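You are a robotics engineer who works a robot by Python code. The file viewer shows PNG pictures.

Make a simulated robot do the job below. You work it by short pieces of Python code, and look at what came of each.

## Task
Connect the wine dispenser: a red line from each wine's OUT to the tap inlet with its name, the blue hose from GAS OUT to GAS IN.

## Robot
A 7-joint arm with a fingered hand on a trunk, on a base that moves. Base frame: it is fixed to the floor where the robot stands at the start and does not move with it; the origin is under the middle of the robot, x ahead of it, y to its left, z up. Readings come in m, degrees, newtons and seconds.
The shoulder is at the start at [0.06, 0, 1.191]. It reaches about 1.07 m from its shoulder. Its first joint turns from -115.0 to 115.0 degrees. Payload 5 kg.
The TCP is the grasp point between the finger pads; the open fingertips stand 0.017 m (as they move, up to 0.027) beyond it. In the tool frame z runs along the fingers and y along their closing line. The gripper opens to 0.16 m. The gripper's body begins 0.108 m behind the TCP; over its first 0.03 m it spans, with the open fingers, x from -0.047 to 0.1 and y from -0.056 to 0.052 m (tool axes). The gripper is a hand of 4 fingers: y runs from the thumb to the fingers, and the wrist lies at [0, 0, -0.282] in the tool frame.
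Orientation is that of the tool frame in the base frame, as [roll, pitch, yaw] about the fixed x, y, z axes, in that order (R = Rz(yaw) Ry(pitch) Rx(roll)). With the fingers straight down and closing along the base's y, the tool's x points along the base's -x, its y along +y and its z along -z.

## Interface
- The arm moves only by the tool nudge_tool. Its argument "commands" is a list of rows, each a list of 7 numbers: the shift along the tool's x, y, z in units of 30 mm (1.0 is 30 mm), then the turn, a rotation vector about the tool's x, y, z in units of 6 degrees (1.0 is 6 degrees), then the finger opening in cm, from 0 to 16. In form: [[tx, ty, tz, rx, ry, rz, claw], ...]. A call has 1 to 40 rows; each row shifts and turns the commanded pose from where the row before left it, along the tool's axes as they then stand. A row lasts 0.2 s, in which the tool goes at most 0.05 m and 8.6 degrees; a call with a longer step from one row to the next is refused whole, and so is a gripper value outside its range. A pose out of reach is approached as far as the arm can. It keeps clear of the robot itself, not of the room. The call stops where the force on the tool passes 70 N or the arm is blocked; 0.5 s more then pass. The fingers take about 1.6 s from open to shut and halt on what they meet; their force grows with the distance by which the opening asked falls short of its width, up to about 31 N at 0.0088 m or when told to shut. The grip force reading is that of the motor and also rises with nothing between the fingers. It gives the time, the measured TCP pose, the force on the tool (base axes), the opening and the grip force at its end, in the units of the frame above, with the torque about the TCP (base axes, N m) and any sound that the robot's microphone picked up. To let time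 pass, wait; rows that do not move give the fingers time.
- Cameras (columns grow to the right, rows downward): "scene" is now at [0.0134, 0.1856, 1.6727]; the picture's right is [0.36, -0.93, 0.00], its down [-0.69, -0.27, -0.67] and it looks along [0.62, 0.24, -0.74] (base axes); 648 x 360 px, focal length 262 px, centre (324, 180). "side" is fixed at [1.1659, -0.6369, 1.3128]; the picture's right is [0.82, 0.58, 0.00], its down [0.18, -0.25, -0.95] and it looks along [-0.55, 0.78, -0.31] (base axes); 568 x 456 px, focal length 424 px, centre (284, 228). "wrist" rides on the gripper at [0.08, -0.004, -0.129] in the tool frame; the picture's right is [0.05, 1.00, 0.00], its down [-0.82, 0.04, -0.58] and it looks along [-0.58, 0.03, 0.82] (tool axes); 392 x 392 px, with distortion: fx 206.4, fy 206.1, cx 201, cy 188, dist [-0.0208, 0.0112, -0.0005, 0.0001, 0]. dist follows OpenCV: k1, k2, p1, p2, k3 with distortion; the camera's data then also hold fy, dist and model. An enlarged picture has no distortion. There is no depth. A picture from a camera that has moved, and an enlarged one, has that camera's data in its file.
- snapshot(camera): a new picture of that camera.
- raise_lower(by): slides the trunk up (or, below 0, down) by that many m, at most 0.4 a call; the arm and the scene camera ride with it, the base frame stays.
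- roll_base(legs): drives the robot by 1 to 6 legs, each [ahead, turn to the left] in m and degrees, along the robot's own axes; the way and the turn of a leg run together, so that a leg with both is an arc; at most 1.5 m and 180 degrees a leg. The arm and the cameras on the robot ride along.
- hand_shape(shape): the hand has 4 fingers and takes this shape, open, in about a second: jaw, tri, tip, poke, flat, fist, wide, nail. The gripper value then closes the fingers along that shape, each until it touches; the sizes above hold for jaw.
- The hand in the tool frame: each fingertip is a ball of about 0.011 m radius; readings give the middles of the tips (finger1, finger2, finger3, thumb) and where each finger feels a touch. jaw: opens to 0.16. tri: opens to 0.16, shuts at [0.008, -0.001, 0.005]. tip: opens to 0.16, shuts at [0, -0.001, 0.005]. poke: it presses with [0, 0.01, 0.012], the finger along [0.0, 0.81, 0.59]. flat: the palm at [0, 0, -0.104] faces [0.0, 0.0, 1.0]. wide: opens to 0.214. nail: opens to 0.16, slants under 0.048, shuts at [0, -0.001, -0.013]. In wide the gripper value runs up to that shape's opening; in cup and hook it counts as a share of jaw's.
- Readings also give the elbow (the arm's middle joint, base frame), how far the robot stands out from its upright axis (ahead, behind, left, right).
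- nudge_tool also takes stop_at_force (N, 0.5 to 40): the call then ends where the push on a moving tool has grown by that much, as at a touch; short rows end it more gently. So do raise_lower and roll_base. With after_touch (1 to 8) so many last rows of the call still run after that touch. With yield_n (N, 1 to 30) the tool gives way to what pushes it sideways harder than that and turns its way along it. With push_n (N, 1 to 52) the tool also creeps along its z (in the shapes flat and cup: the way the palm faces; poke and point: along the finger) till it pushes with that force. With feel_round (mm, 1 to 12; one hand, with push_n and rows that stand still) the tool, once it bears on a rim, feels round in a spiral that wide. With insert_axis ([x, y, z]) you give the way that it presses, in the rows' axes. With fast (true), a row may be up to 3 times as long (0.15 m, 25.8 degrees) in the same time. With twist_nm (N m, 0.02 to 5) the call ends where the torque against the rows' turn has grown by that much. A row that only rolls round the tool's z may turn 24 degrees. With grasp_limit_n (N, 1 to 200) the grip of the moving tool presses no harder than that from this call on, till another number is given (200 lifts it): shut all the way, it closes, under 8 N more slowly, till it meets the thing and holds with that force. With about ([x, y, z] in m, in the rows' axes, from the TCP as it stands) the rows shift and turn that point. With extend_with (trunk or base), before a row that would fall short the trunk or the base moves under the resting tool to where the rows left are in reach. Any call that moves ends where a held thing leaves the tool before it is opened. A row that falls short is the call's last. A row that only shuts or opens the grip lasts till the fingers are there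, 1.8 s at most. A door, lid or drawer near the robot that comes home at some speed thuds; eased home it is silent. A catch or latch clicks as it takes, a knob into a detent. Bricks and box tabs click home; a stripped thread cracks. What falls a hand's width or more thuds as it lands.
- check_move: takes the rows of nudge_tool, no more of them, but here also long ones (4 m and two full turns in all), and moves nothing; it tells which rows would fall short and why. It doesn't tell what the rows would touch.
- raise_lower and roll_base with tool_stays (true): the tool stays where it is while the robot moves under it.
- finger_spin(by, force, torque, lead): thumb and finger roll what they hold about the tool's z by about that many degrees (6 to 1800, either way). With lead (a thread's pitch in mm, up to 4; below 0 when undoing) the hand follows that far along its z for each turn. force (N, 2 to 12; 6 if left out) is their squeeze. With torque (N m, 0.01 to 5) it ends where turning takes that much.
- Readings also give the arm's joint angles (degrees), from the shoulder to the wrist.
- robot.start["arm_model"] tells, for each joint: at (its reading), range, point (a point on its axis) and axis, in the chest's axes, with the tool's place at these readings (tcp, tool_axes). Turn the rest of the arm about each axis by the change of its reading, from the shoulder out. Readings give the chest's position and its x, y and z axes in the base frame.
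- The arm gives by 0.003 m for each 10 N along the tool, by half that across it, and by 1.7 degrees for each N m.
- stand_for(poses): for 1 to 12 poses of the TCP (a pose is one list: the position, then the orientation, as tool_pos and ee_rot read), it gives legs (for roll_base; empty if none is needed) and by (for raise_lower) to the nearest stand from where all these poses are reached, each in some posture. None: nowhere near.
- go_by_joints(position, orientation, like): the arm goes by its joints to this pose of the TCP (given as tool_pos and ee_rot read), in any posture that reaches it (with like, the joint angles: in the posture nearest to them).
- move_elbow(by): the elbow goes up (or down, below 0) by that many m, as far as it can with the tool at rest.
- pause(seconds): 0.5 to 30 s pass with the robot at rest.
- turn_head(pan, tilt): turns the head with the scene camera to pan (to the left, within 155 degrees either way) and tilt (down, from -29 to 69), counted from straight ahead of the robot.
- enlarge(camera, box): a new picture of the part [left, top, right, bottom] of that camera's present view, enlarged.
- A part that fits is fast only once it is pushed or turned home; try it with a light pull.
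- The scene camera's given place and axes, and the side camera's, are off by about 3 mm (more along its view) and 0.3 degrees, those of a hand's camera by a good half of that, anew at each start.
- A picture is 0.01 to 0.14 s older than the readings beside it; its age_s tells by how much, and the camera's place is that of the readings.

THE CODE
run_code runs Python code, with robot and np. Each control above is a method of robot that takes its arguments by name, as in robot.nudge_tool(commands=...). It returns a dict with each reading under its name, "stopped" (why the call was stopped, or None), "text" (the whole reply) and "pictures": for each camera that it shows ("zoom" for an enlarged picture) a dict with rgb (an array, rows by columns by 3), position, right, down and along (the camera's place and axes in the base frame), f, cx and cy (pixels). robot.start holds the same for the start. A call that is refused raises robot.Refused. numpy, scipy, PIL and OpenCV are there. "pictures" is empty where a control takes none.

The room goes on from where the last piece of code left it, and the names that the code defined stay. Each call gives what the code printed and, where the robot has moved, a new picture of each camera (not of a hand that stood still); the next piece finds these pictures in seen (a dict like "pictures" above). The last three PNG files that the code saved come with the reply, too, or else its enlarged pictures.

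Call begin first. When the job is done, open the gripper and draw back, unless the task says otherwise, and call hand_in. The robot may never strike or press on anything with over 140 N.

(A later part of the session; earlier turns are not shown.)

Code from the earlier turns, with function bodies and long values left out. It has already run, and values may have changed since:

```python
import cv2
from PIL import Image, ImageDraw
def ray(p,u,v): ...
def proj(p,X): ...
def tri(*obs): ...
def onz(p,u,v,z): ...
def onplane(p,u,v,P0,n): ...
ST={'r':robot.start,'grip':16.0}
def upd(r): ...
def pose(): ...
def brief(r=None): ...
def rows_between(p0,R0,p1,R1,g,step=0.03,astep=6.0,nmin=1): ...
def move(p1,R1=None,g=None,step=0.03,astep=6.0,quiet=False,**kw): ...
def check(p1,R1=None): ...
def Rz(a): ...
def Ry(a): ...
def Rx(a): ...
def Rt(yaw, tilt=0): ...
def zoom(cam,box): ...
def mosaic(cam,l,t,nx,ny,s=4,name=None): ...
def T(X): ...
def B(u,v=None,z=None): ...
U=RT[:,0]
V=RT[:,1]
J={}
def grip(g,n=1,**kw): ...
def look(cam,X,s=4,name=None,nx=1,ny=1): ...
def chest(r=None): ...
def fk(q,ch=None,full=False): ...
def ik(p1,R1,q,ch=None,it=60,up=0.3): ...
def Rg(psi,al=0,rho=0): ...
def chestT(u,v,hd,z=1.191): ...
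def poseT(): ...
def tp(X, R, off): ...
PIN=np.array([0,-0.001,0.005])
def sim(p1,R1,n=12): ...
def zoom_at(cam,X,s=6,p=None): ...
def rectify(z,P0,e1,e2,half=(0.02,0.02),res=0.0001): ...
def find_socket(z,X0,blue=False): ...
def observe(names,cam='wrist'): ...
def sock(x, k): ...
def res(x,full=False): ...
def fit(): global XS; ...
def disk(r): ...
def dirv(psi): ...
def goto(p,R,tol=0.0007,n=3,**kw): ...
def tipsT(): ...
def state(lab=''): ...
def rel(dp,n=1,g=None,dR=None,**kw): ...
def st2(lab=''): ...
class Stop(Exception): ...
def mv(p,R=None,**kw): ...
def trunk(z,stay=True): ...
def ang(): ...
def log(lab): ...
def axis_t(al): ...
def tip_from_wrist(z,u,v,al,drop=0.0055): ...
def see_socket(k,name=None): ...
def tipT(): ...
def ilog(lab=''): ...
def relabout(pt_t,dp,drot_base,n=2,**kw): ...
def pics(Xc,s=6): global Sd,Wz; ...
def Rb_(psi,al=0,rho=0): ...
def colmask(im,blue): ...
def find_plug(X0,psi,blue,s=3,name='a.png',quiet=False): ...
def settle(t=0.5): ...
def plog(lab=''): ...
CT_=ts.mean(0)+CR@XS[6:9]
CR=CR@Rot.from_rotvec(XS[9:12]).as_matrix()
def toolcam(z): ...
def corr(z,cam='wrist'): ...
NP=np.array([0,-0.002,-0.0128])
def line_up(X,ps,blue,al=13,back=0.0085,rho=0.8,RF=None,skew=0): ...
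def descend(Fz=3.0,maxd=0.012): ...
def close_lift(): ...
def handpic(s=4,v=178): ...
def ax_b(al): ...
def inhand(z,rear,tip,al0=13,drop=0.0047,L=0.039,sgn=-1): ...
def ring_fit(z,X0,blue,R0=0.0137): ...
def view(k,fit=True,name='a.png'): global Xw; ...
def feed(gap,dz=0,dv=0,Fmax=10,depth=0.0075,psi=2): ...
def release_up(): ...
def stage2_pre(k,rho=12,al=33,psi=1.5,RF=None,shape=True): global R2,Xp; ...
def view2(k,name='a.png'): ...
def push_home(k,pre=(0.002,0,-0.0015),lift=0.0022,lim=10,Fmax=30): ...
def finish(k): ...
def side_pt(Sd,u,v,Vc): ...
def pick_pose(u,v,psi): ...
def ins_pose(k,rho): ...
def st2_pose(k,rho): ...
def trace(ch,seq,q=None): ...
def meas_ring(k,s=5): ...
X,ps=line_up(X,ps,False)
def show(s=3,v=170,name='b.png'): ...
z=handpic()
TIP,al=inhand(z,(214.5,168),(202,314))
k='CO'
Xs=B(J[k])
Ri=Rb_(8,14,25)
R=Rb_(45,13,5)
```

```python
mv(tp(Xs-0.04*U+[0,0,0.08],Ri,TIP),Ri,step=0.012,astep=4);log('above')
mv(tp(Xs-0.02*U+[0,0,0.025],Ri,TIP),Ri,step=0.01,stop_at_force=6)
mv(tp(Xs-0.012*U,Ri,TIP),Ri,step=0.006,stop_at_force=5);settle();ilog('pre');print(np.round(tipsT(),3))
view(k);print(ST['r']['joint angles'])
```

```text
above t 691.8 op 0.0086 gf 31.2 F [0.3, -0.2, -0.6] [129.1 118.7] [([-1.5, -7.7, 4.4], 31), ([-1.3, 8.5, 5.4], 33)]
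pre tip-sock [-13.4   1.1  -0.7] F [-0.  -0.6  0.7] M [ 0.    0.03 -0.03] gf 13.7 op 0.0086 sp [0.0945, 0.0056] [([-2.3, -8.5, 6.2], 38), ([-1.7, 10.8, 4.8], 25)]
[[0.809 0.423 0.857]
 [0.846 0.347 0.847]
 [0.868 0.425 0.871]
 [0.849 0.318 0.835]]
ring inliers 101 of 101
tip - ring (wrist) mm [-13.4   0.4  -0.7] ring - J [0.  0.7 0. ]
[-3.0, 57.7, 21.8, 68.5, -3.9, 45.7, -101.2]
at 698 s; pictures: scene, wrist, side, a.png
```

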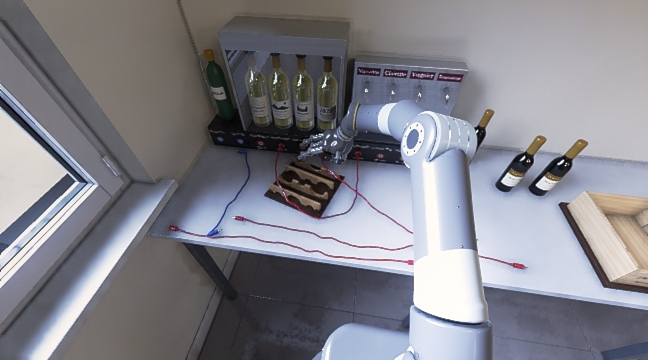

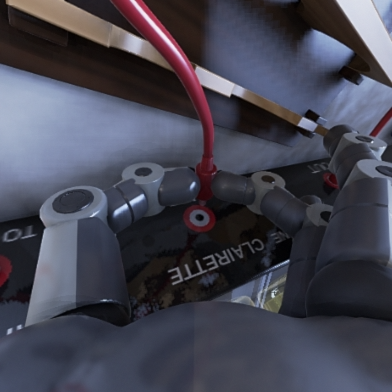

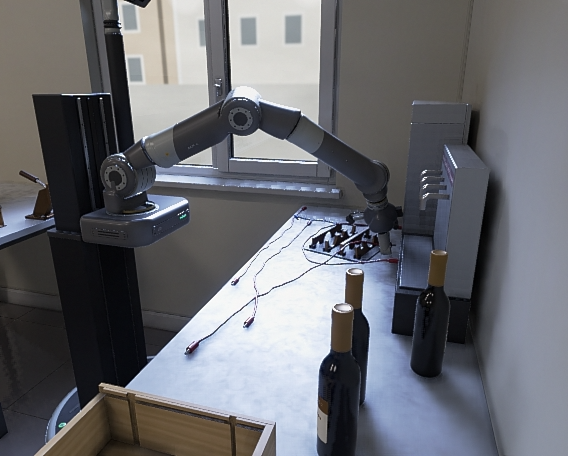

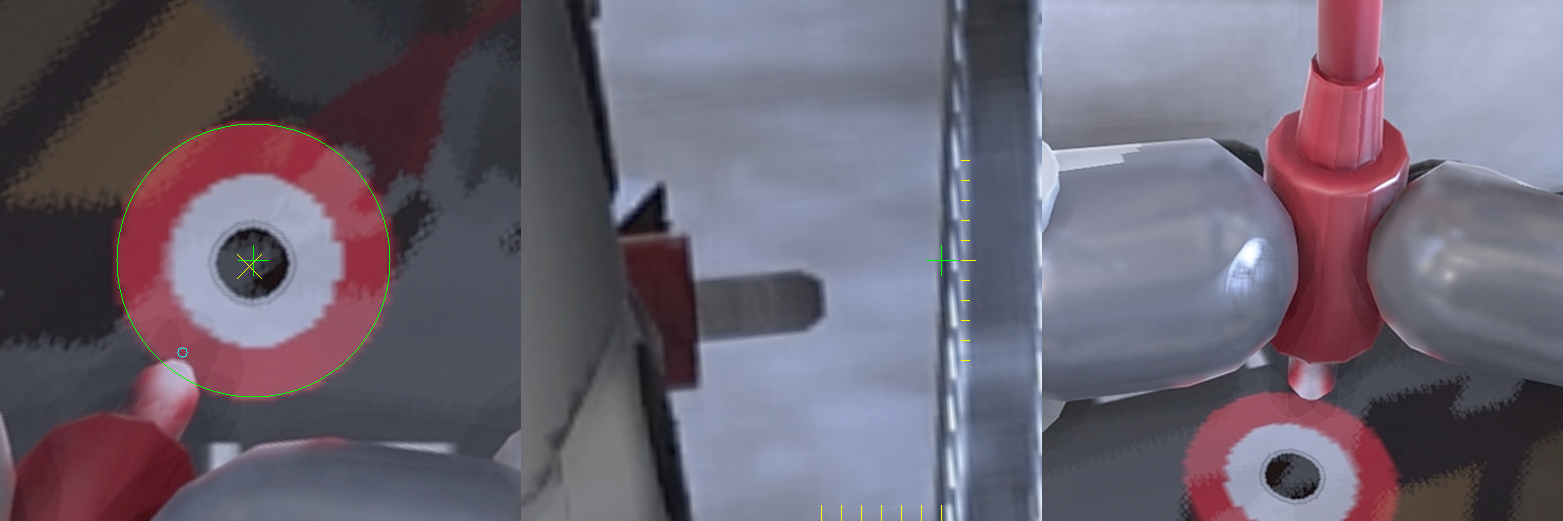

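```python
r=rel(B(0.0085,-0.0015,0.0033),2);settle();ilog('near');view(k)
```

```text
near tip-sock [-4.1 -0.1  3.4] F [ 0.  -0.3  0.3] M [-0.01 -0.02  0.05] gf 14.0 op 0.0086 sp [0.0945, 0.0056] [([-2.7, -8.4, 7.1], 42), ([-1.8, 10.1, 7.9], 39)]
ring inliers 101 of 101
tip - ring (wrist) mm [-4.1 -0.4  2.8] ring - J [-0.   0.3  0.6]
at 699 s; pictures: scene, wrist, side, a.png
```

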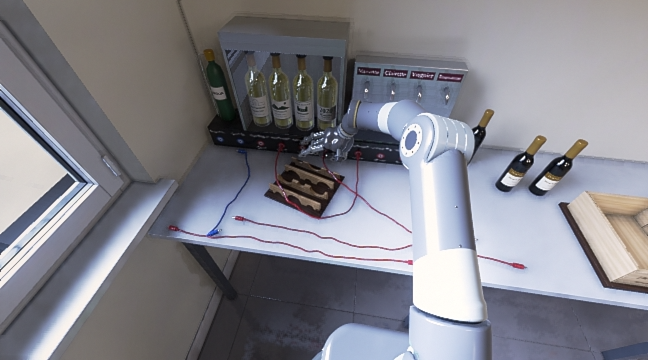

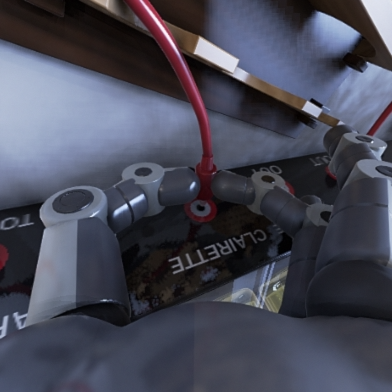

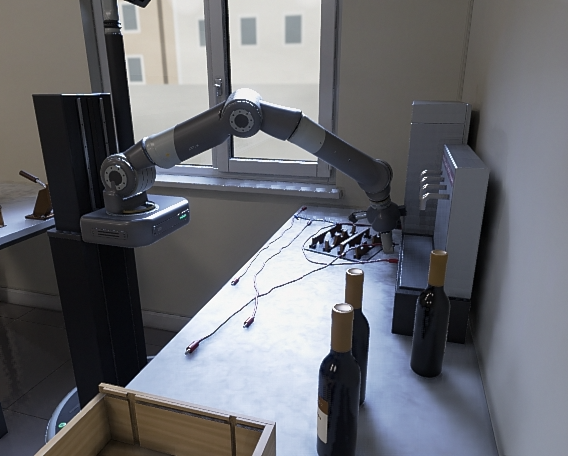

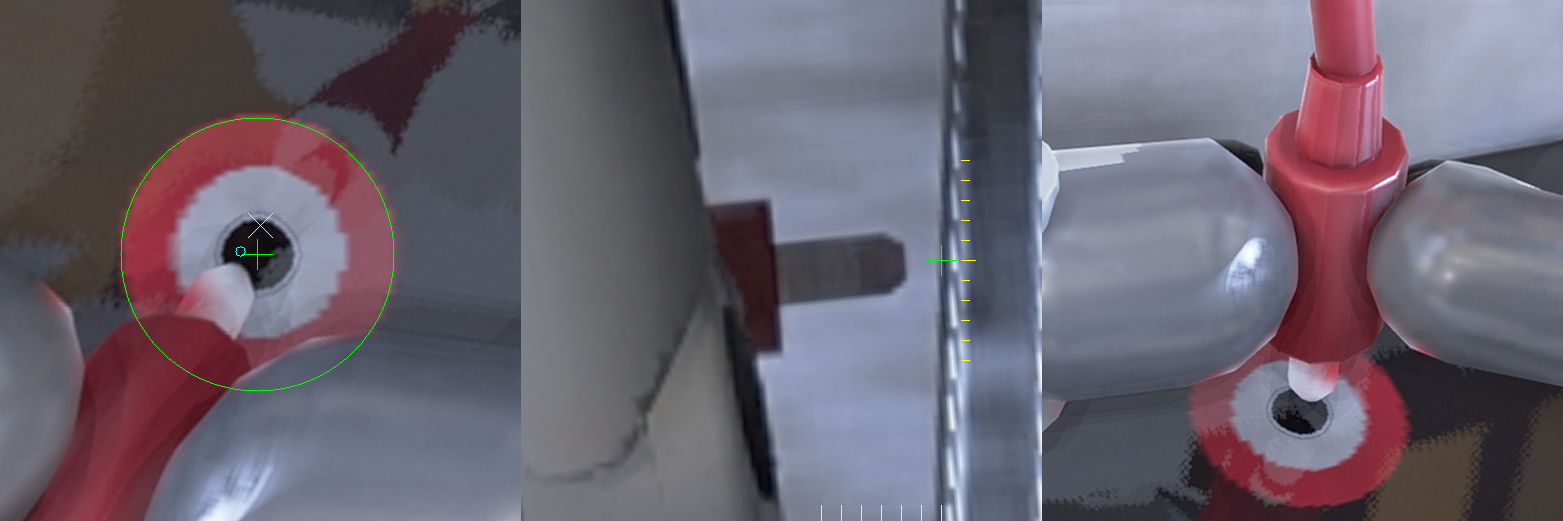

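```python
feed(0.0035);view(k)
```

```text
0 depth 0.5 F [-2.   0.1  0.2] M [-0.02 -0.08  0.17] gf 26.3 0.0085 [([-3.7, -9.2, 8.3], 45), ([-3.7, 9.4, 7.6], 42)] spare
1 depth 0.4 F [-3.2 -1.7 -1.1] M [ 0.02 -0.16  0.28] gf 30.9 0.0074 [([-4.5, -8.7, 8.1], 47), ([-3.8, 8.0, 11.0], 55)] spare
2 depth 2.4 F [-4.3 -1.9 -0.7] M [-0.   -0.17  0.34] gf 30.8 0.007 [([-5.6, -7.6, 8.7], 54), ([-4.7, 8.1, 9.8], 53)] spare
3 depth 1.9 F [-6.3 -2.4 -1.4] M [-0.02 -0.18  0.48] gf 30.9 0.0071 [([-4.1, -7.3, 7.9], 51), ([-5.2, 7.7, 10.4], 56)] spare
4 depth 2.8 F [-10.5  -3.5  -1.9] M [-0.02 -0.3   0.59] gf 30.9 0.0071 [([-3.7, -7.3, 8.0], 50), ([-5.3, 9.5, 9.5], 49)] spare
ring inliers 95 of 101
tip - ring (wrist) mm [ 2.2 -1.   2.8] ring - J [-0.   1.2 -2. ]
at 703 s; pictures: scene, wrist, side, a.png
```

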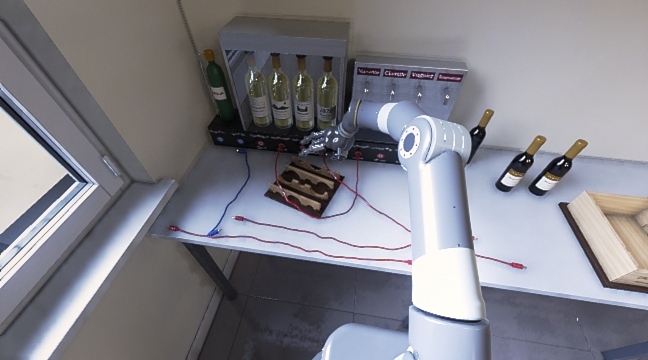

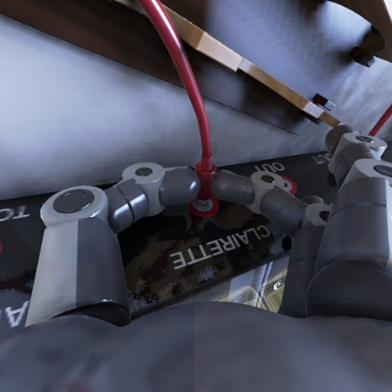

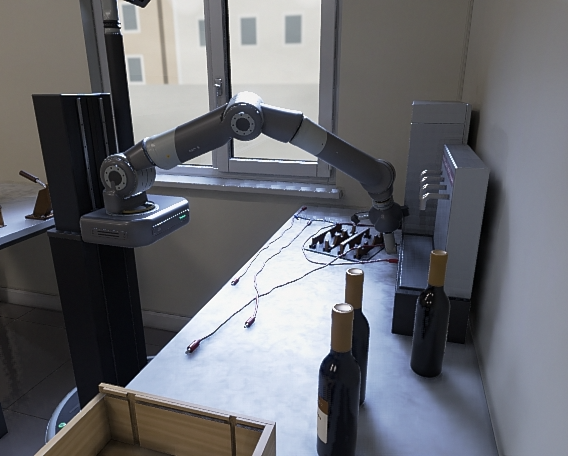

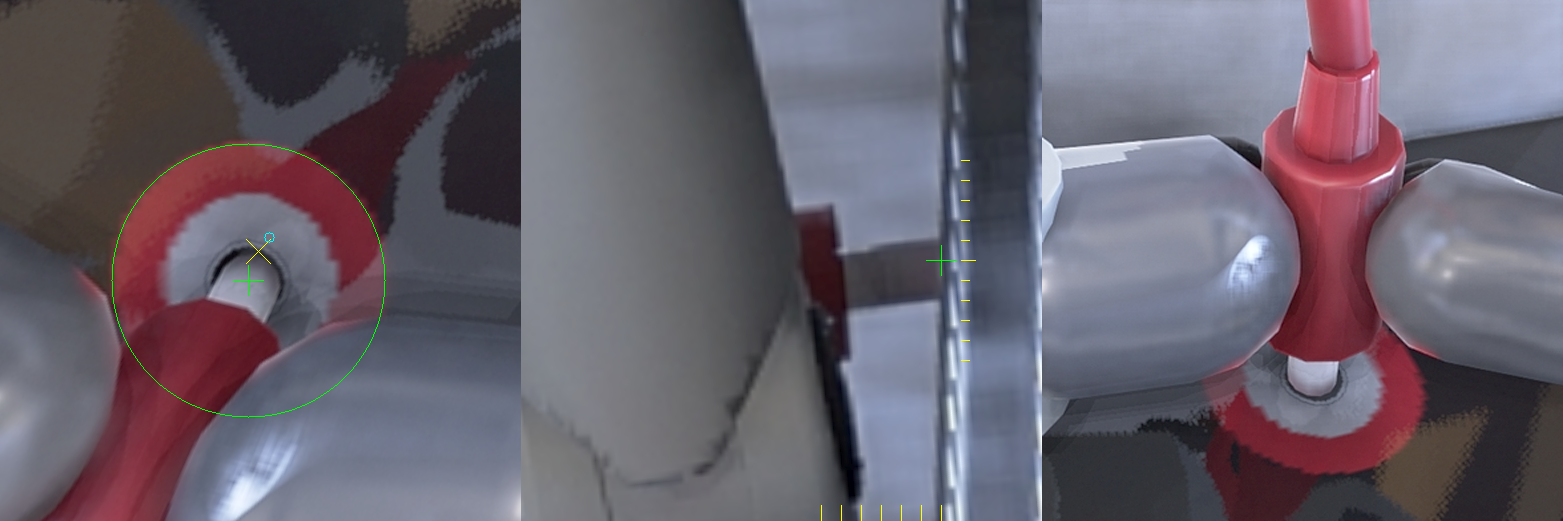

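```python
r=relabout(NP+np.array([-0.012,0.003,0.006]),B(0,0,0.0008),[0,0,3.0],2);ilog('yawed')
for i in range(3):
    r=rel(0.0012*U,1);ilog(i);print(r.get('touch'))
    if -T(r['ft_force'])[0]>11:break
view(k)
```

```text
yawed tip-sock [ 4.3 -0.6  3.5] F [-8.1 -3.8 -2.7] M [-0.02 -0.49 -0.24] gf 31.4 op 0.0066 sp [0.0946, 0.0049] [([-3.6, -7.1, 8.7], 53), ([-5.6, 9.3, 9.2], 49)]
0 tip-sock [ 4.5 -0.6  3.6] F [-11.2  -2.1  -1.6] M [-0.07 -0.52 -0.16] gf 30.9 op 0.0066 sp [0.0946, 0.0049] [([-4.1, -7.0, 8.6], 54), ([-5.1, 8.8, 9.1], 50)]
[None, [-0.0043, 0.0093, -0.0027], [-0.0399, 0.0928, 0.0062], [-0.0048, -0.0054, -0.0042]]
ring inliers 86 of 92
tip - ring (wrist) mm [ 4.5 -0.   2.6] ring - J [-0.  -0.6  1. ]
at 704 s; pictures: scene, wrist, side, a.png
```

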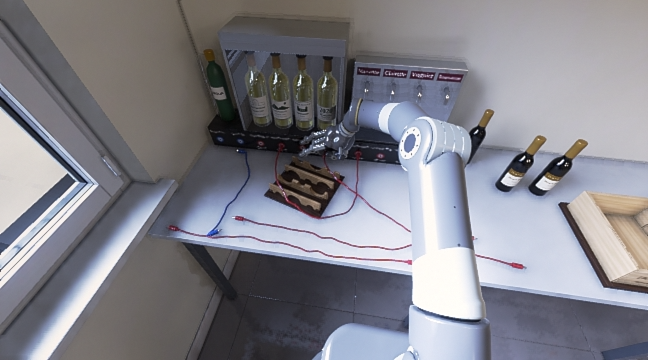

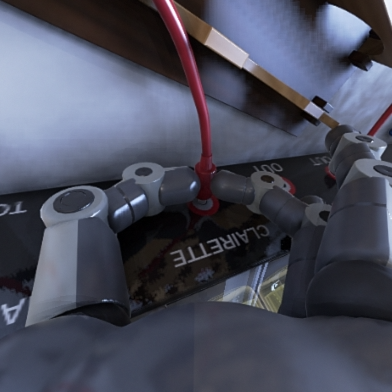

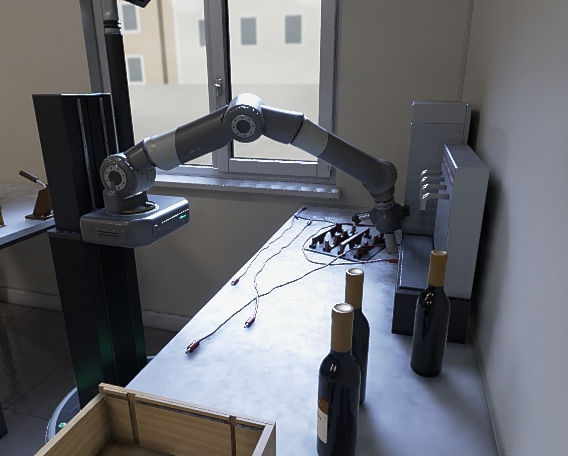

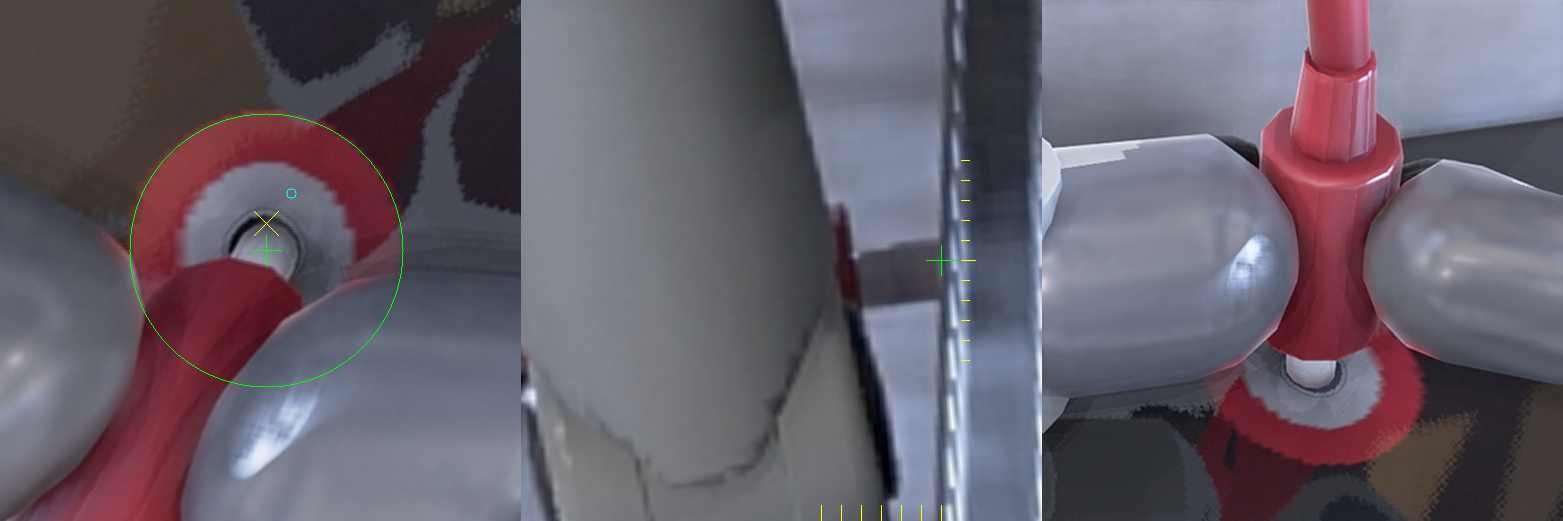

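```python
r=relabout(NP+np.array([0,0.003,0.006]),B(0,0,0.0005),-2.5*V,2);ilog('leaned');print(r.get('touch'))
for i in range(2):
    if -T(r['ft_force'])[0]>10:break
    r=rel(0.001*U,1);ilog(i);print(r.get('touch'))
view(k)
```

```text
leaned tip-sock [2.8 0.3 3.7] F [-7.8 -2.1 -3.1] M [-0.04  0.03 -0.01] gf 31.4 op 0.0066 sp [0.0946, 0.0049] [([-4.8, -7.2, 8.9], 55), ([-5.2, 8.9, 9.8], 51)]
[None, [-0.005, 0.0091, -0.0024], None, [-0.0049, -0.0053, -0.0035]]
0 tip-sock [2.9 0.3 3.6] F [-10.3  -1.8  -2.4] M [ 0.    0.03 -0.01] gf 30.7 op 0.0066 sp [0.0946, 0.0049] [([-3.7, -8.3, 7.4], 45), ([-5.2, 9.6, 9.1], 48)]
[None, [-0.0039, 0.008, -0.0039], None, [-0.0049, -0.0046, -0.0042]]
ring inliers 90 of 98
tip - ring (wrist) mm [ 2.9 -1.2  3.9] ring - J [ 0.   1.5 -0.3]
at 705 s; pictures: scene, wrist, side, a.png
```

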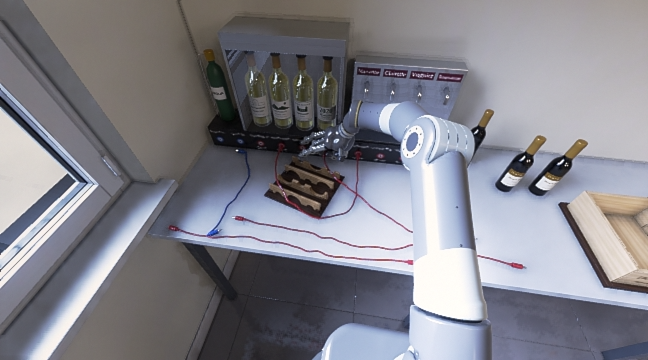

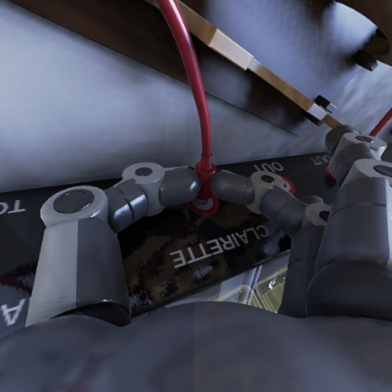

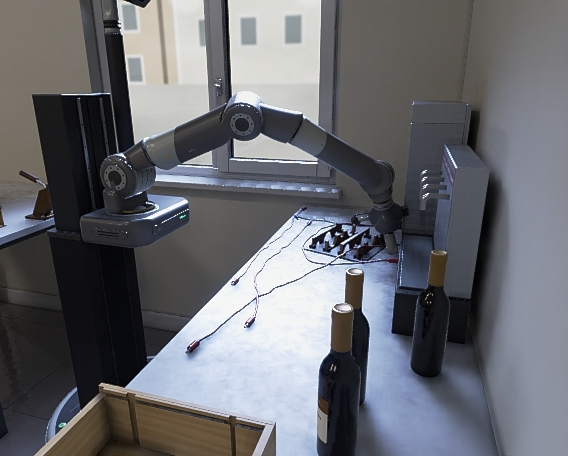

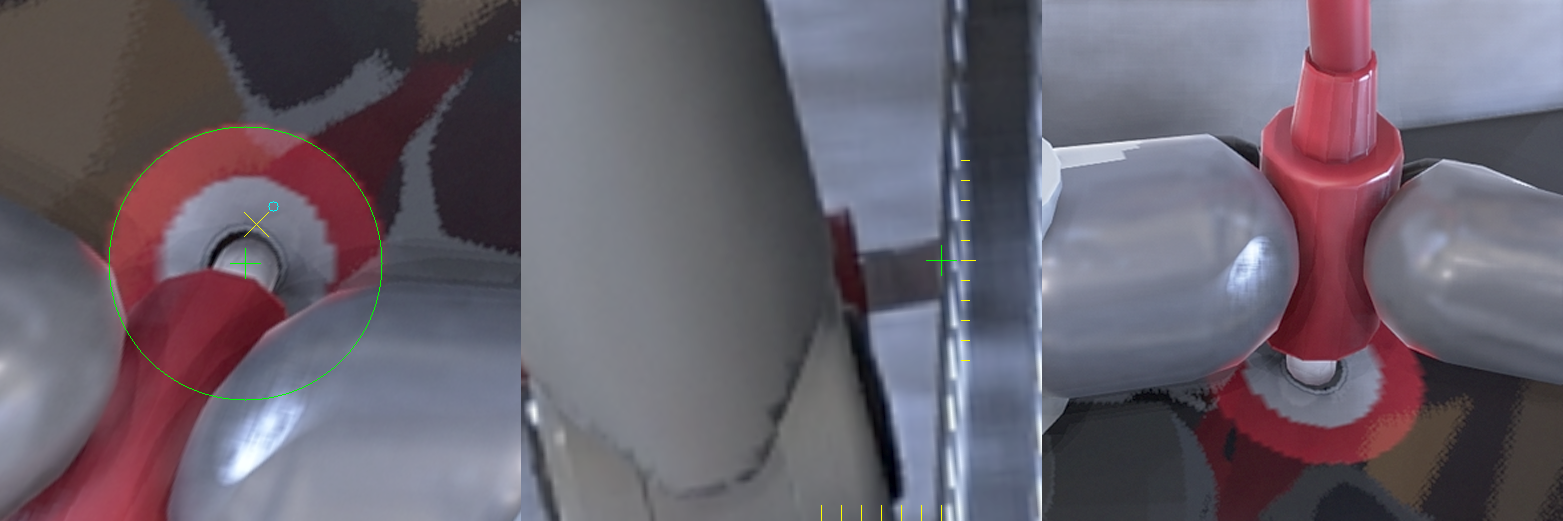

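```python
release_up();settle();view2(k)
```

```text
open F [-0.26, 0.09, -0.21] None
at 710 s; pictures: scene, wrist, side, a.png
```

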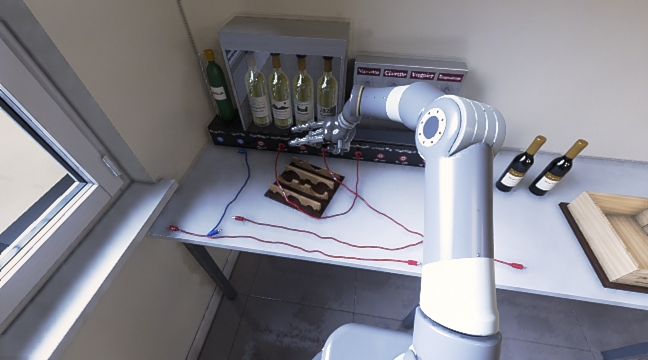

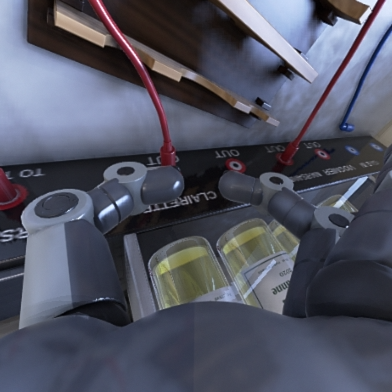

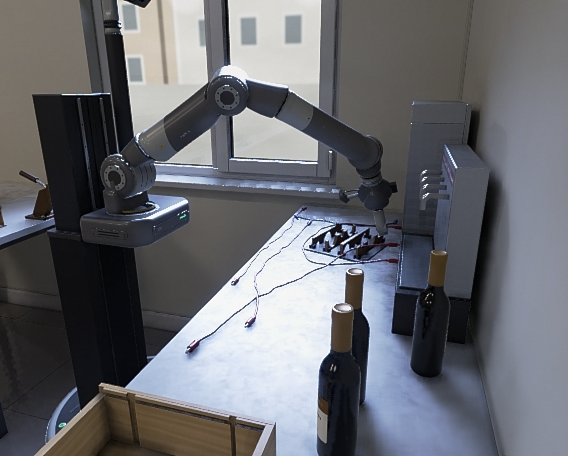

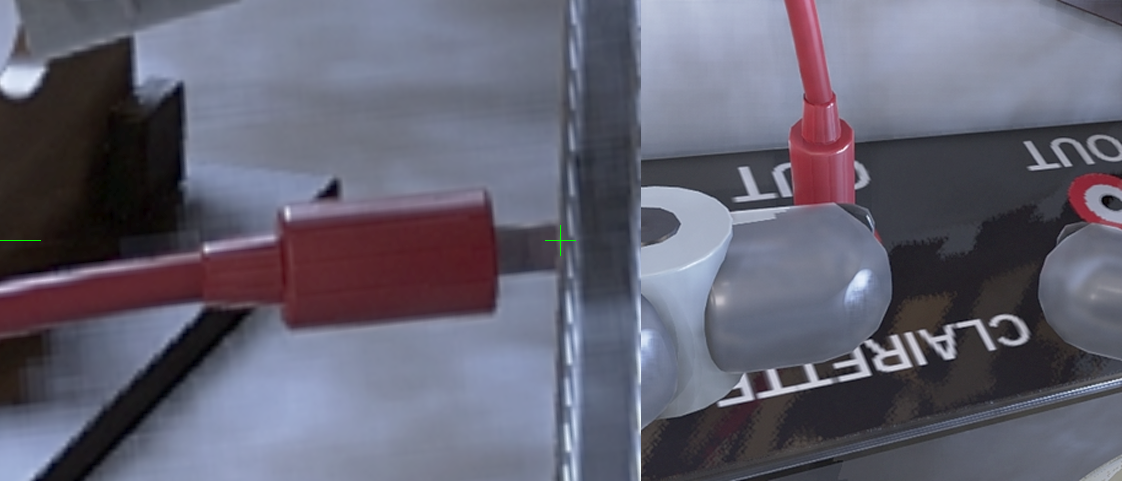

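```python
trunk(1.0);brief()
R2=Rb_(1.5,33,25);sim(tp(Xs-0.07*U+[0,0,0.075],R2,PIN),R2);sim(tp(Xs-0.043*U,R2,PIN),R2)
stage2_pre(k,25);print(ST['r']['joint angles']);print(np.round(tipsT(),3))
```

```text
{'stopped': None, 'tool_pos': [0.6797, 0.5861, 0.8998], 'ee_rot': [154.4, 15.2, -156.5], 'ft_force': [0.6, 0.0, -0.2], 'wrist_torque': [0.01, -0.02, -0.01], 'opening': 0.0234, 'gripper_force': 0.0, 'joint angles': [-1.4, 44.0, 23.6, 70.9, -6.5, 57.1, -103.3], 'elbow': [0.3784, 0.1988, 1.2539]}
sim [ -8.  30.  17.  95.   3.  20. -78.] 0.0 0.0
sim [ -7.  39.  17.  92.   5.  13. -80.] 0.0 0.0
ring inliers 74 of 74
ring-J [ 0.  -1.   0.6]
pre pinch-sock [-43.2  -1.    0.7] F [-0.1  0.  -0.3] M [ 0.01 -0.   -0.02] gf 0.0 op 0.0246 ('no touch', None) []
[-6.1, 39.2, 18.2, 92.3, 3.4, 12.9, -78.0]
[[0.81  0.45  0.894]
 [0.849 0.36  0.849]
 [0.861 0.437 0.924]
 [0.848 0.315 0.832]]
at 723 s; pictures: scene, wrist, side, a.png
```

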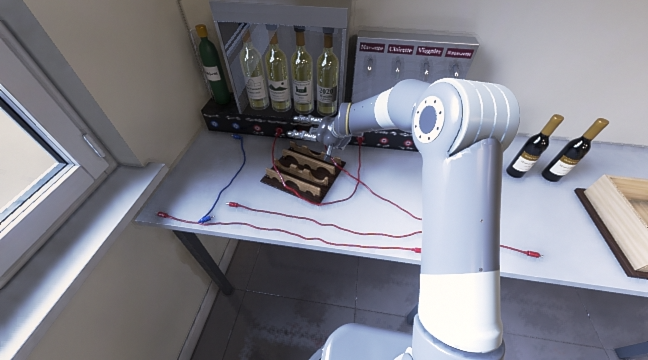

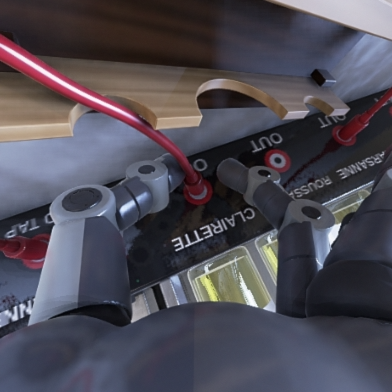

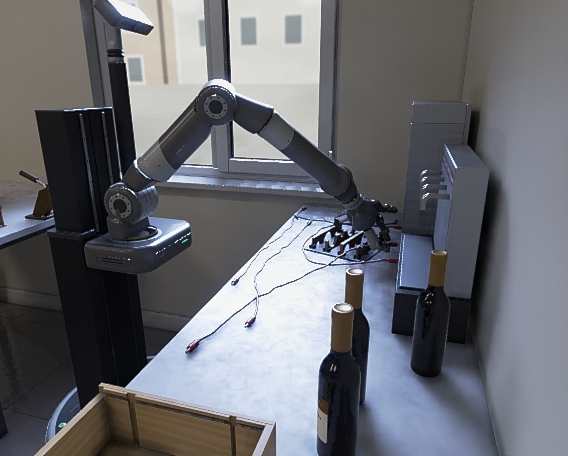

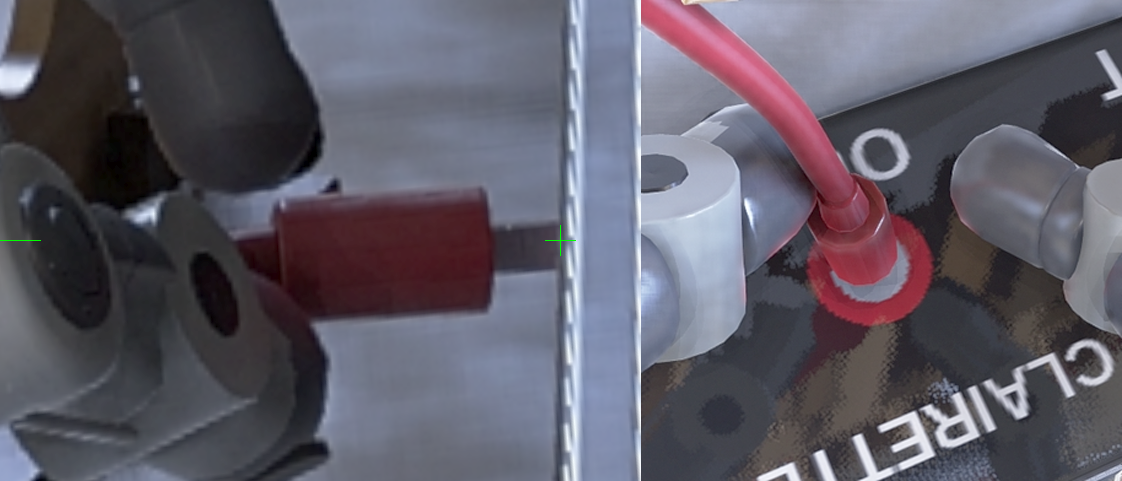

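```python
def push_home(k,pre=(0.002,0,-0.0015),lift=0.0022,lim=10,Fmax=30,side=0.0):
    r=rel(B(pre),1)
    r=grip(0,grasp_limit_n=lim)
    for i in range(3):
        if r['gripper_force']>2.5:break
        r=grip(0,2)
    plog('shut')
    r=rel(B(0.0005,side,lift),1);p,R=pose();u0=(p+R@PIN)@U;z0=(p+R@PIN)[2];Fp=0
    for i in range(12):
        p,R=pose();dz=np.clip(z0-(p+R@PIN)[2],-0.001,0.001)*0.5
        r=rel(0.002*U+[0,0,dz],1);plog(i);F=-T(r['ft_force'])[0]
        p,R=pose();adv=(p+R@PIN)@U-u0
        if F>Fmax or (adv>0.0095 and F>21) or adv>0.016 or r['stopped']:break
    view2(k)
push_home(k,pre=(0.0015,-0.003,-0.0025),lift=0.0018,side=0.0012)
```

```text
shut pinch-sock [-42.9  -5.2  -2.9] F [-0.3 -0.2  0.2] M [ 0.05 -0.05  0.  ] gf 4.6 op 0.0085 [([-5.6, -9.1, 0.0], 32), ([-4.4, 10.0, 0.0], 24)] []
0 pinch-sock [-42.4  -2.9  -0.2] F [-5.1 -0.6 -0.7] M [ 0.04  0.04 -0.01] gf 10.2 op 0.0081 [([-5.7, -5.5, 0.6], 46), ([-6.4, 8.0, 1.1], 39)] []
1 pinch-sock [-41.1  -1.2  -1.2] F [-7.5 -2.2 -1.3] M [-0.03  0.01 -0.03] gf 10.0 op 0.007 [([-5.5, -5.2, 0.5], 47), ([-5.9, 7.8, 1.3], 38)] []
2 pinch-sock [-40.2  -3.3  -1.2] F [-10.5  -2.1  -1.1] M [-0.    0.02 -0.06] gf 9.7 op 0.0071 [([-5.0, -5.7, 0.1], 41), ([-6.8, 7.7, 0.9], 42)] []
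3 pinch-sock [-38.4  -1.5  -0.8] F [-9.8 -0.6 -3.1] M [-0.01  0.08 -0.03] gf 9.7 op 0.007 [([-4.8, -5.6, 0.3], 41), ([-7.2, 7.4, 1.3], 45)] []
4 pinch-sock [-38.1  -1.4  -0.9] F [-15.2  -1.7  -2.1] M [ 0.03  0.09 -0.09] gf 9.8 op 0.007 [([-4.8, -6.3, -0.5], 37), ([-6.1, 8.2, 1.6], 38)] []
5 pinch-sock [-37.9  -1.2  -1. ] F [-18.9  -1.   -2.1] M [-0.02  0.13 -0.08] gf 10.0 op 0.007 [([-5.0, -5.9, -0.7], 41), ([-6.1, 7.5, 0.4], 39)] []
6 pinch-sock [-37.9  -1.1  -0.7] F [-22.1  -1.7  -3.6] M [ 0.01  0.16 -0.15] gf 10.2 op 0.007 [([-5.1, -5.0, -0.3], 46), ([-5.5, 7.7, 0.2], 36)] []
7 pinch-sock [-37.6  -0.9  -0.5] F [-26.4  -3.   -4.3] M [-0.02  0.11 -0.11] gf 10.0 op 0.0071 [([-4.1, -4.8, -0.9], 41), ([-5.4, 7.5, 0.0], 36)] []
8 pinch-sock [-37.4  -0.9  -0.5] F [-28.2  -3.9  -2.5] M [ 0.02  0.19 -0.15] gf 9.7 op 0.0073 [([-4.2, -5.3, -0.3], 38), ([-5.5, 8.5, 0.6], 33)] []
9 pinch-sock [-31.3  -0.1  -1.4] F [-21.4  -1.7  -5. ] M [ 0.1  -0.54  0.91] gf 10.4 op 0.0073 [([-2.3, -7.0, -1.9], 23), ([-1.8, 10.1, -2.1], 15)] []
at 731 s; pictures: scene, wrist, side, a.png
```

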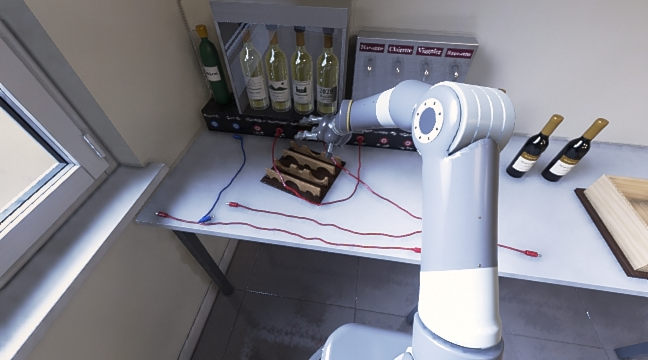

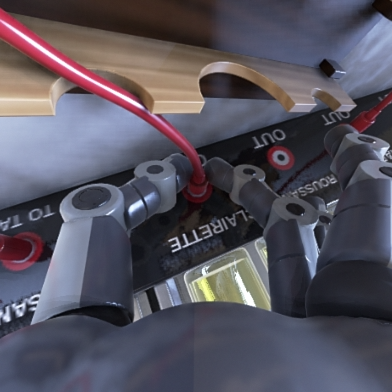

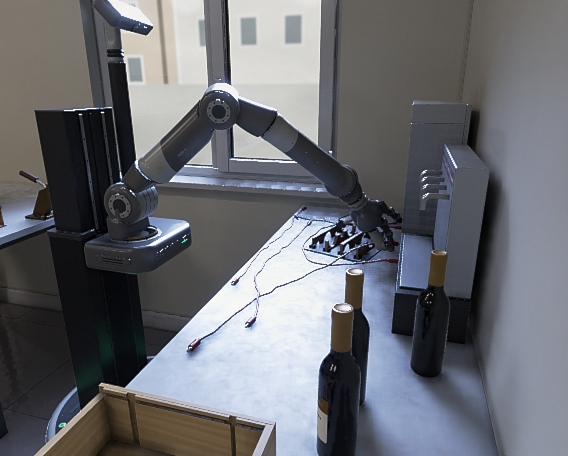

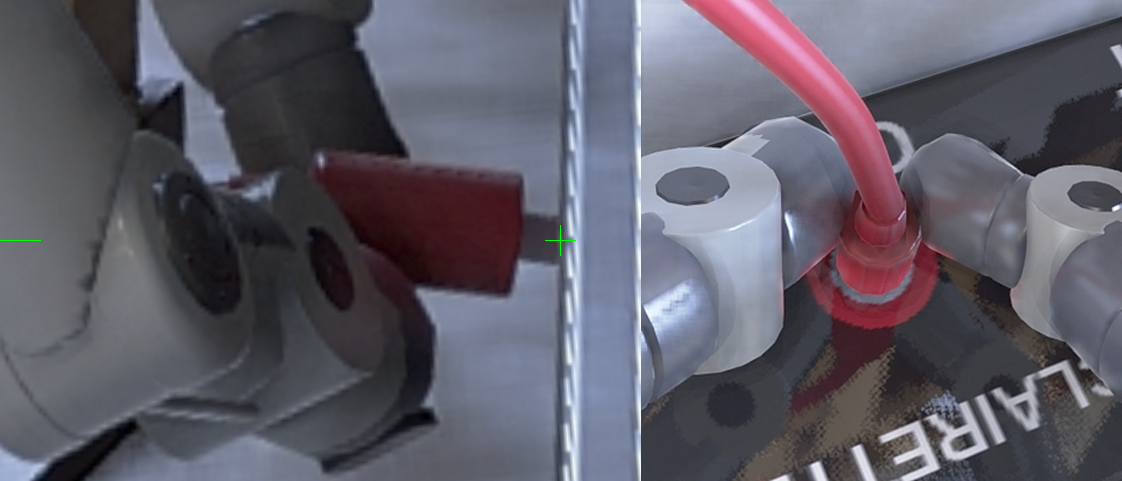

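```python
print(ST['r']['fingertips'],ST['r'].get('touch'))
r=rel(-0.004*U,1);plog('back')
r=grip(2.4,grasp_limit_n=200);settle();plog('open')
p,R=pose();r=mv(tp(Xs-0.043*U+B(0,-0.002,0.001),R2,PIN),R2,step=0.005);settle();plog('re');view2(k);print(ST['r']['fingertips'])
```

```text
[[0.0301, 0.0938, 0.0046], [-0.0005, 0.0114, 0.0062], [-0.0301, 0.096, 0.0044], [0.0003, -0.0193, 0.004]] [None, [-0.0028, 0.0044, 0.0043], [-0.0368, 0.1028, 0.0101], [-0.0015, -0.0092, 0.0019]]
back pinch-sock [-31.4   0.8  -0.6] F [-10.6   2.8  -4.7] M [-0.01 -0.3   0.51] gf 9.8 op 0.0069 [([-1.0, -7.7, -2.4], 19), ([-2.0, 10.2, -1.7], 14)] []
open pinch-sock [-32.4   0.7  -1.1] F [ 0.1  0.  -0.1] M [-0.01  0.03  0.  ] gf 0.0 op 0.0231 ('no touch', None) []
re pinch-sock [-38.8  -4.8   4.6] F [ 0.2 -0.3  0.2] M [-0.01 -0.01  0.02] gf 0.1 op 0.0231 ('no touch', None) []
[[0.0303, 0.1255, -0.0156], [0.0003, 0.0233, 0.0071], [-0.0302, 0.1251, -0.0144], [0.0, -0.0252, 0.004]]
at 735 s; pictures: scene, wrist, side, a.png
```

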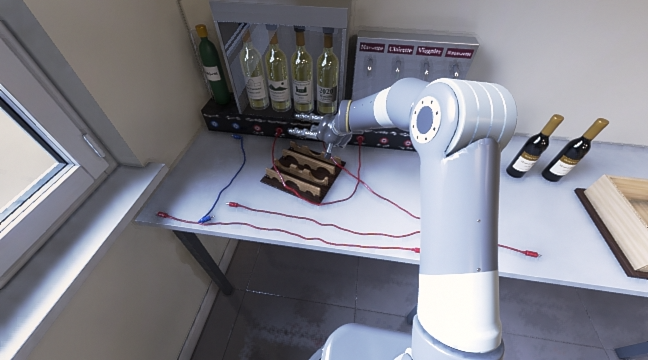

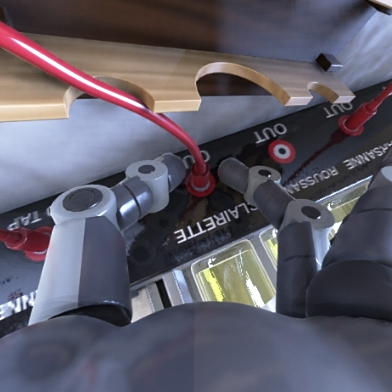

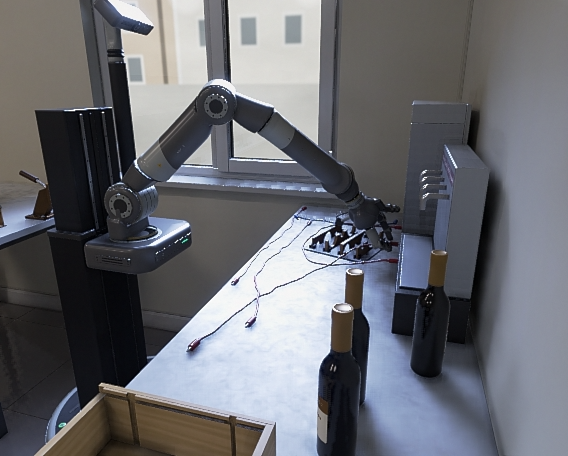

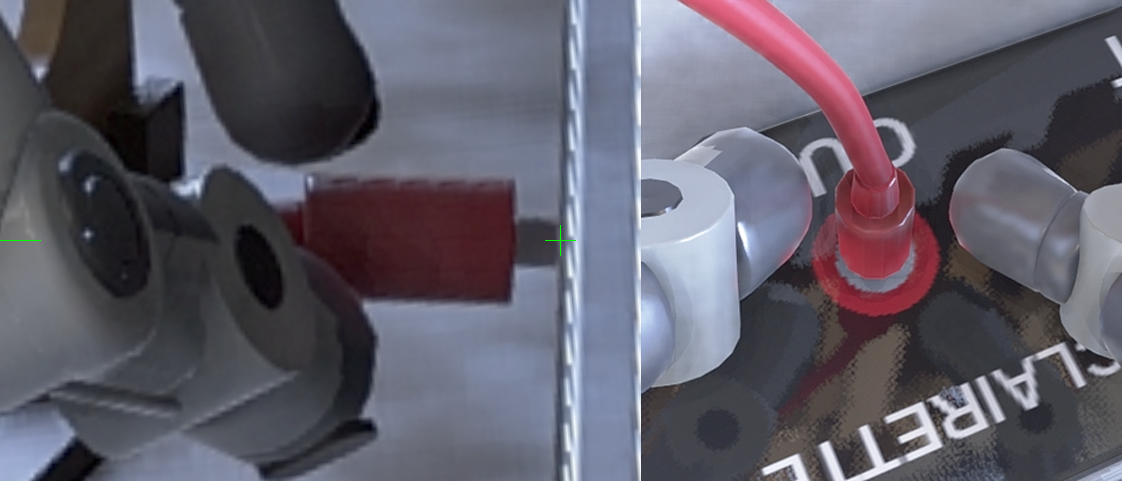

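```python
z=handpic(3,178);c=toolcam(z);im=np.clip((z['rgb']/255.)**0.7*255,0,255).astype('u1');im=cv2.resize(im,(1176,1176),interpolation=cv2.INTER_CUBIC)
ft=np.array(ST['r']['fingertips'])
for f in ft[[1,3]]:
    q=proj(c,f)*3;rad=c['f']*0.011/np.linalg.norm(f-CT_)*3;cv2.circle(im,(int(q[0]),int(q[1])),int(rad),(0,255,0),1)
p,R=pose();zc=corr(z)
for d in np.arange(0,0.05,0.01):
    q=proj(zc,Xs-d*U)*3;cv2.drawMarker(im,(int(q[0]),int(q[1])),(0,255,255),cv2.MARKER_CROSS,14,1)
Image.fromarray(im).save('a.png');print(CT_,CR.T,ft)
```

```text
[ 0.0794 -0.0025 -0.1289] [[ 0.0513  0.9986  0.0086]
 [-0.8107  0.0467 -0.5836]
 [-0.5832  0.023   0.812 ]] [[ 0.0303  0.1255 -0.0156]
 [ 0.0003  0.0233  0.0071]
 [-0.0302  0.1251 -0.0144]
 [ 0.     -0.0252  0.004 ]]
at 735 s; pictures: a.png
```

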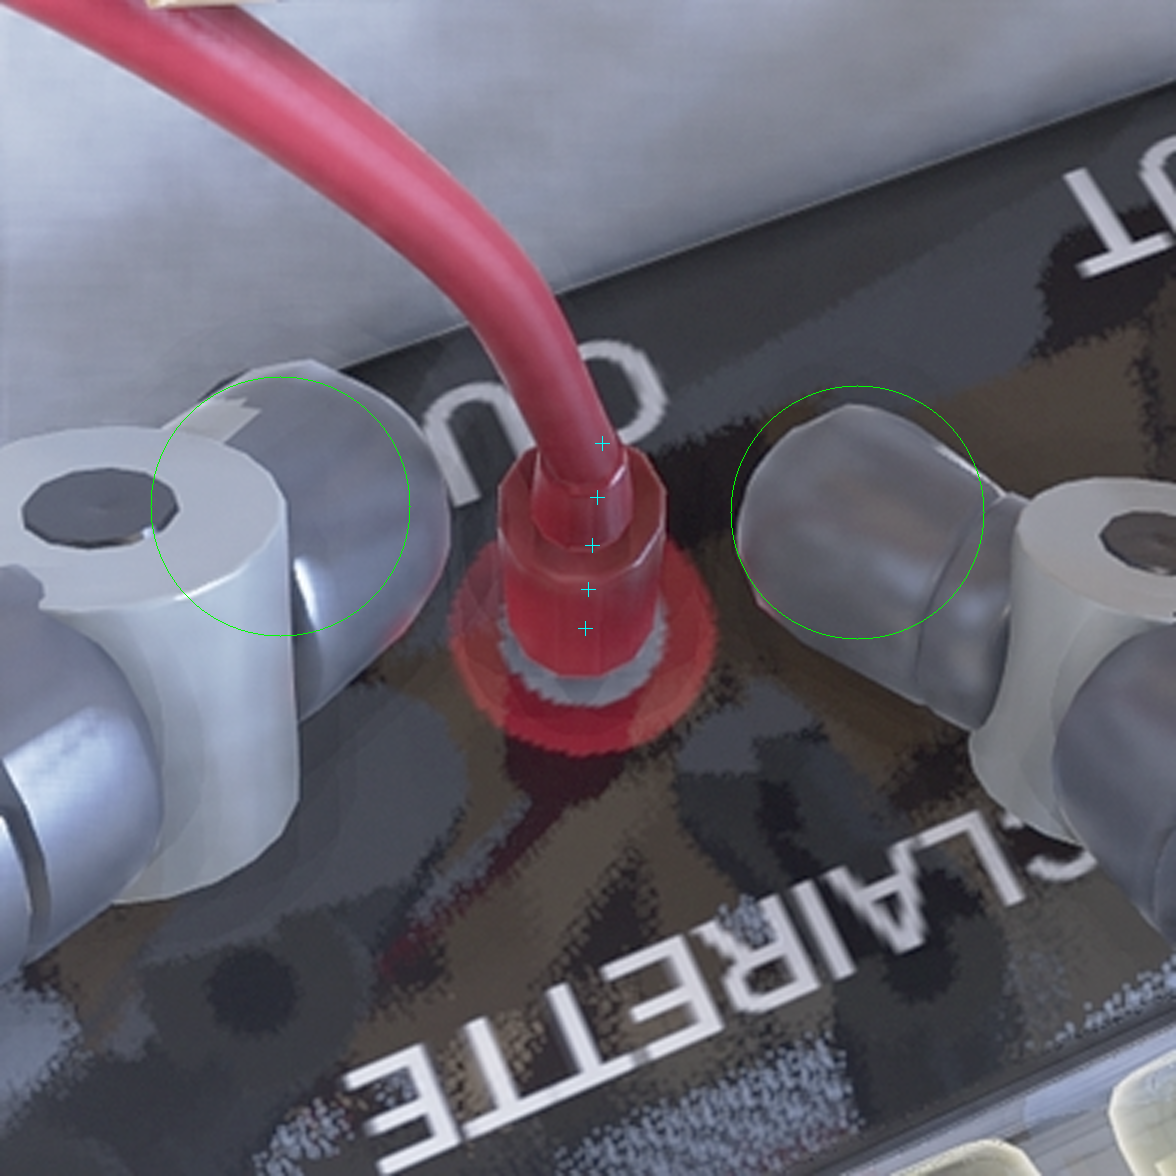

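```python
PINC=np.array([0,0.0012,0.005])
def pinch_off():
    p,R=pose();return T(p+R@PINC-Xs)
def plog(lab=''):
    r=ST['r'];snd=[l for l in r['text'].split('\n') if 'sound' in l or 'click' in l];t=r.get('touch') or [None]*4;ft=r['fingertips']
    print(lab,'pinchC-sock',np.round(pinch_off()*1000,1),'F',np.round(T(r.get('mean force',r['ft_force'])),1),'M',np.round(T(r['wrist_torque']),2),'gf',r['gripper_force'],'op',r['opening'],'yc',round((ft[1][1]+ft[3][1])*500,1),ang(),'SPARE' if t[0] or t[2] else '',snd)
plog('now')
d=np.array([-0.040,0,0.0006])-pinch_off();rel(B(d),2);settle();plog('set')
d=np.array([-0.040,0,0.0006])-pinch_off()
if np.abs(d).max()>0.0008:rel(B(d),1);plog('set2')
r=grip(0,grasp_limit_n=10)
r=grip(0,2,grasp_limit_n=18);settle();plog('shut');view2(k)
```

```text
now pinchC-sock [-38.8  -2.8   5.5] F [ 0.2 -0.3  0.2] M [-0.01 -0.01  0.02] gf 0.1 op 0.0231 yc -0.9 ('no touch', None)  []
set pinchC-sock [-39.   -0.6   1.7] F [ 0.2 -0.1  0.1] M [-0.   -0.01  0.01] gf 0.0 op 0.0231 yc -0.9 ('no touch', None)  []
set2 pinchC-sock [-39.9  -1.9  -1.3] F [-0.4  0.  -0.5] M [ 0.03  0.02 -0.01] gf 0.1 op 0.0231 yc -0.9 ('no touch', None)  []
shut pinchC-sock [-40.3  -0.4  -1.3] F [-3.   1.8  0.1] M [0.   0.01 0.06] gf 18.0 op 0.0057 yc -1.6 [([-4.9, -4.4, 1.6], 50), ([-4.8, 8.1, 1.7], 32)]  []
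at 741 s; pictures: scene, wrist, side, a.png
```

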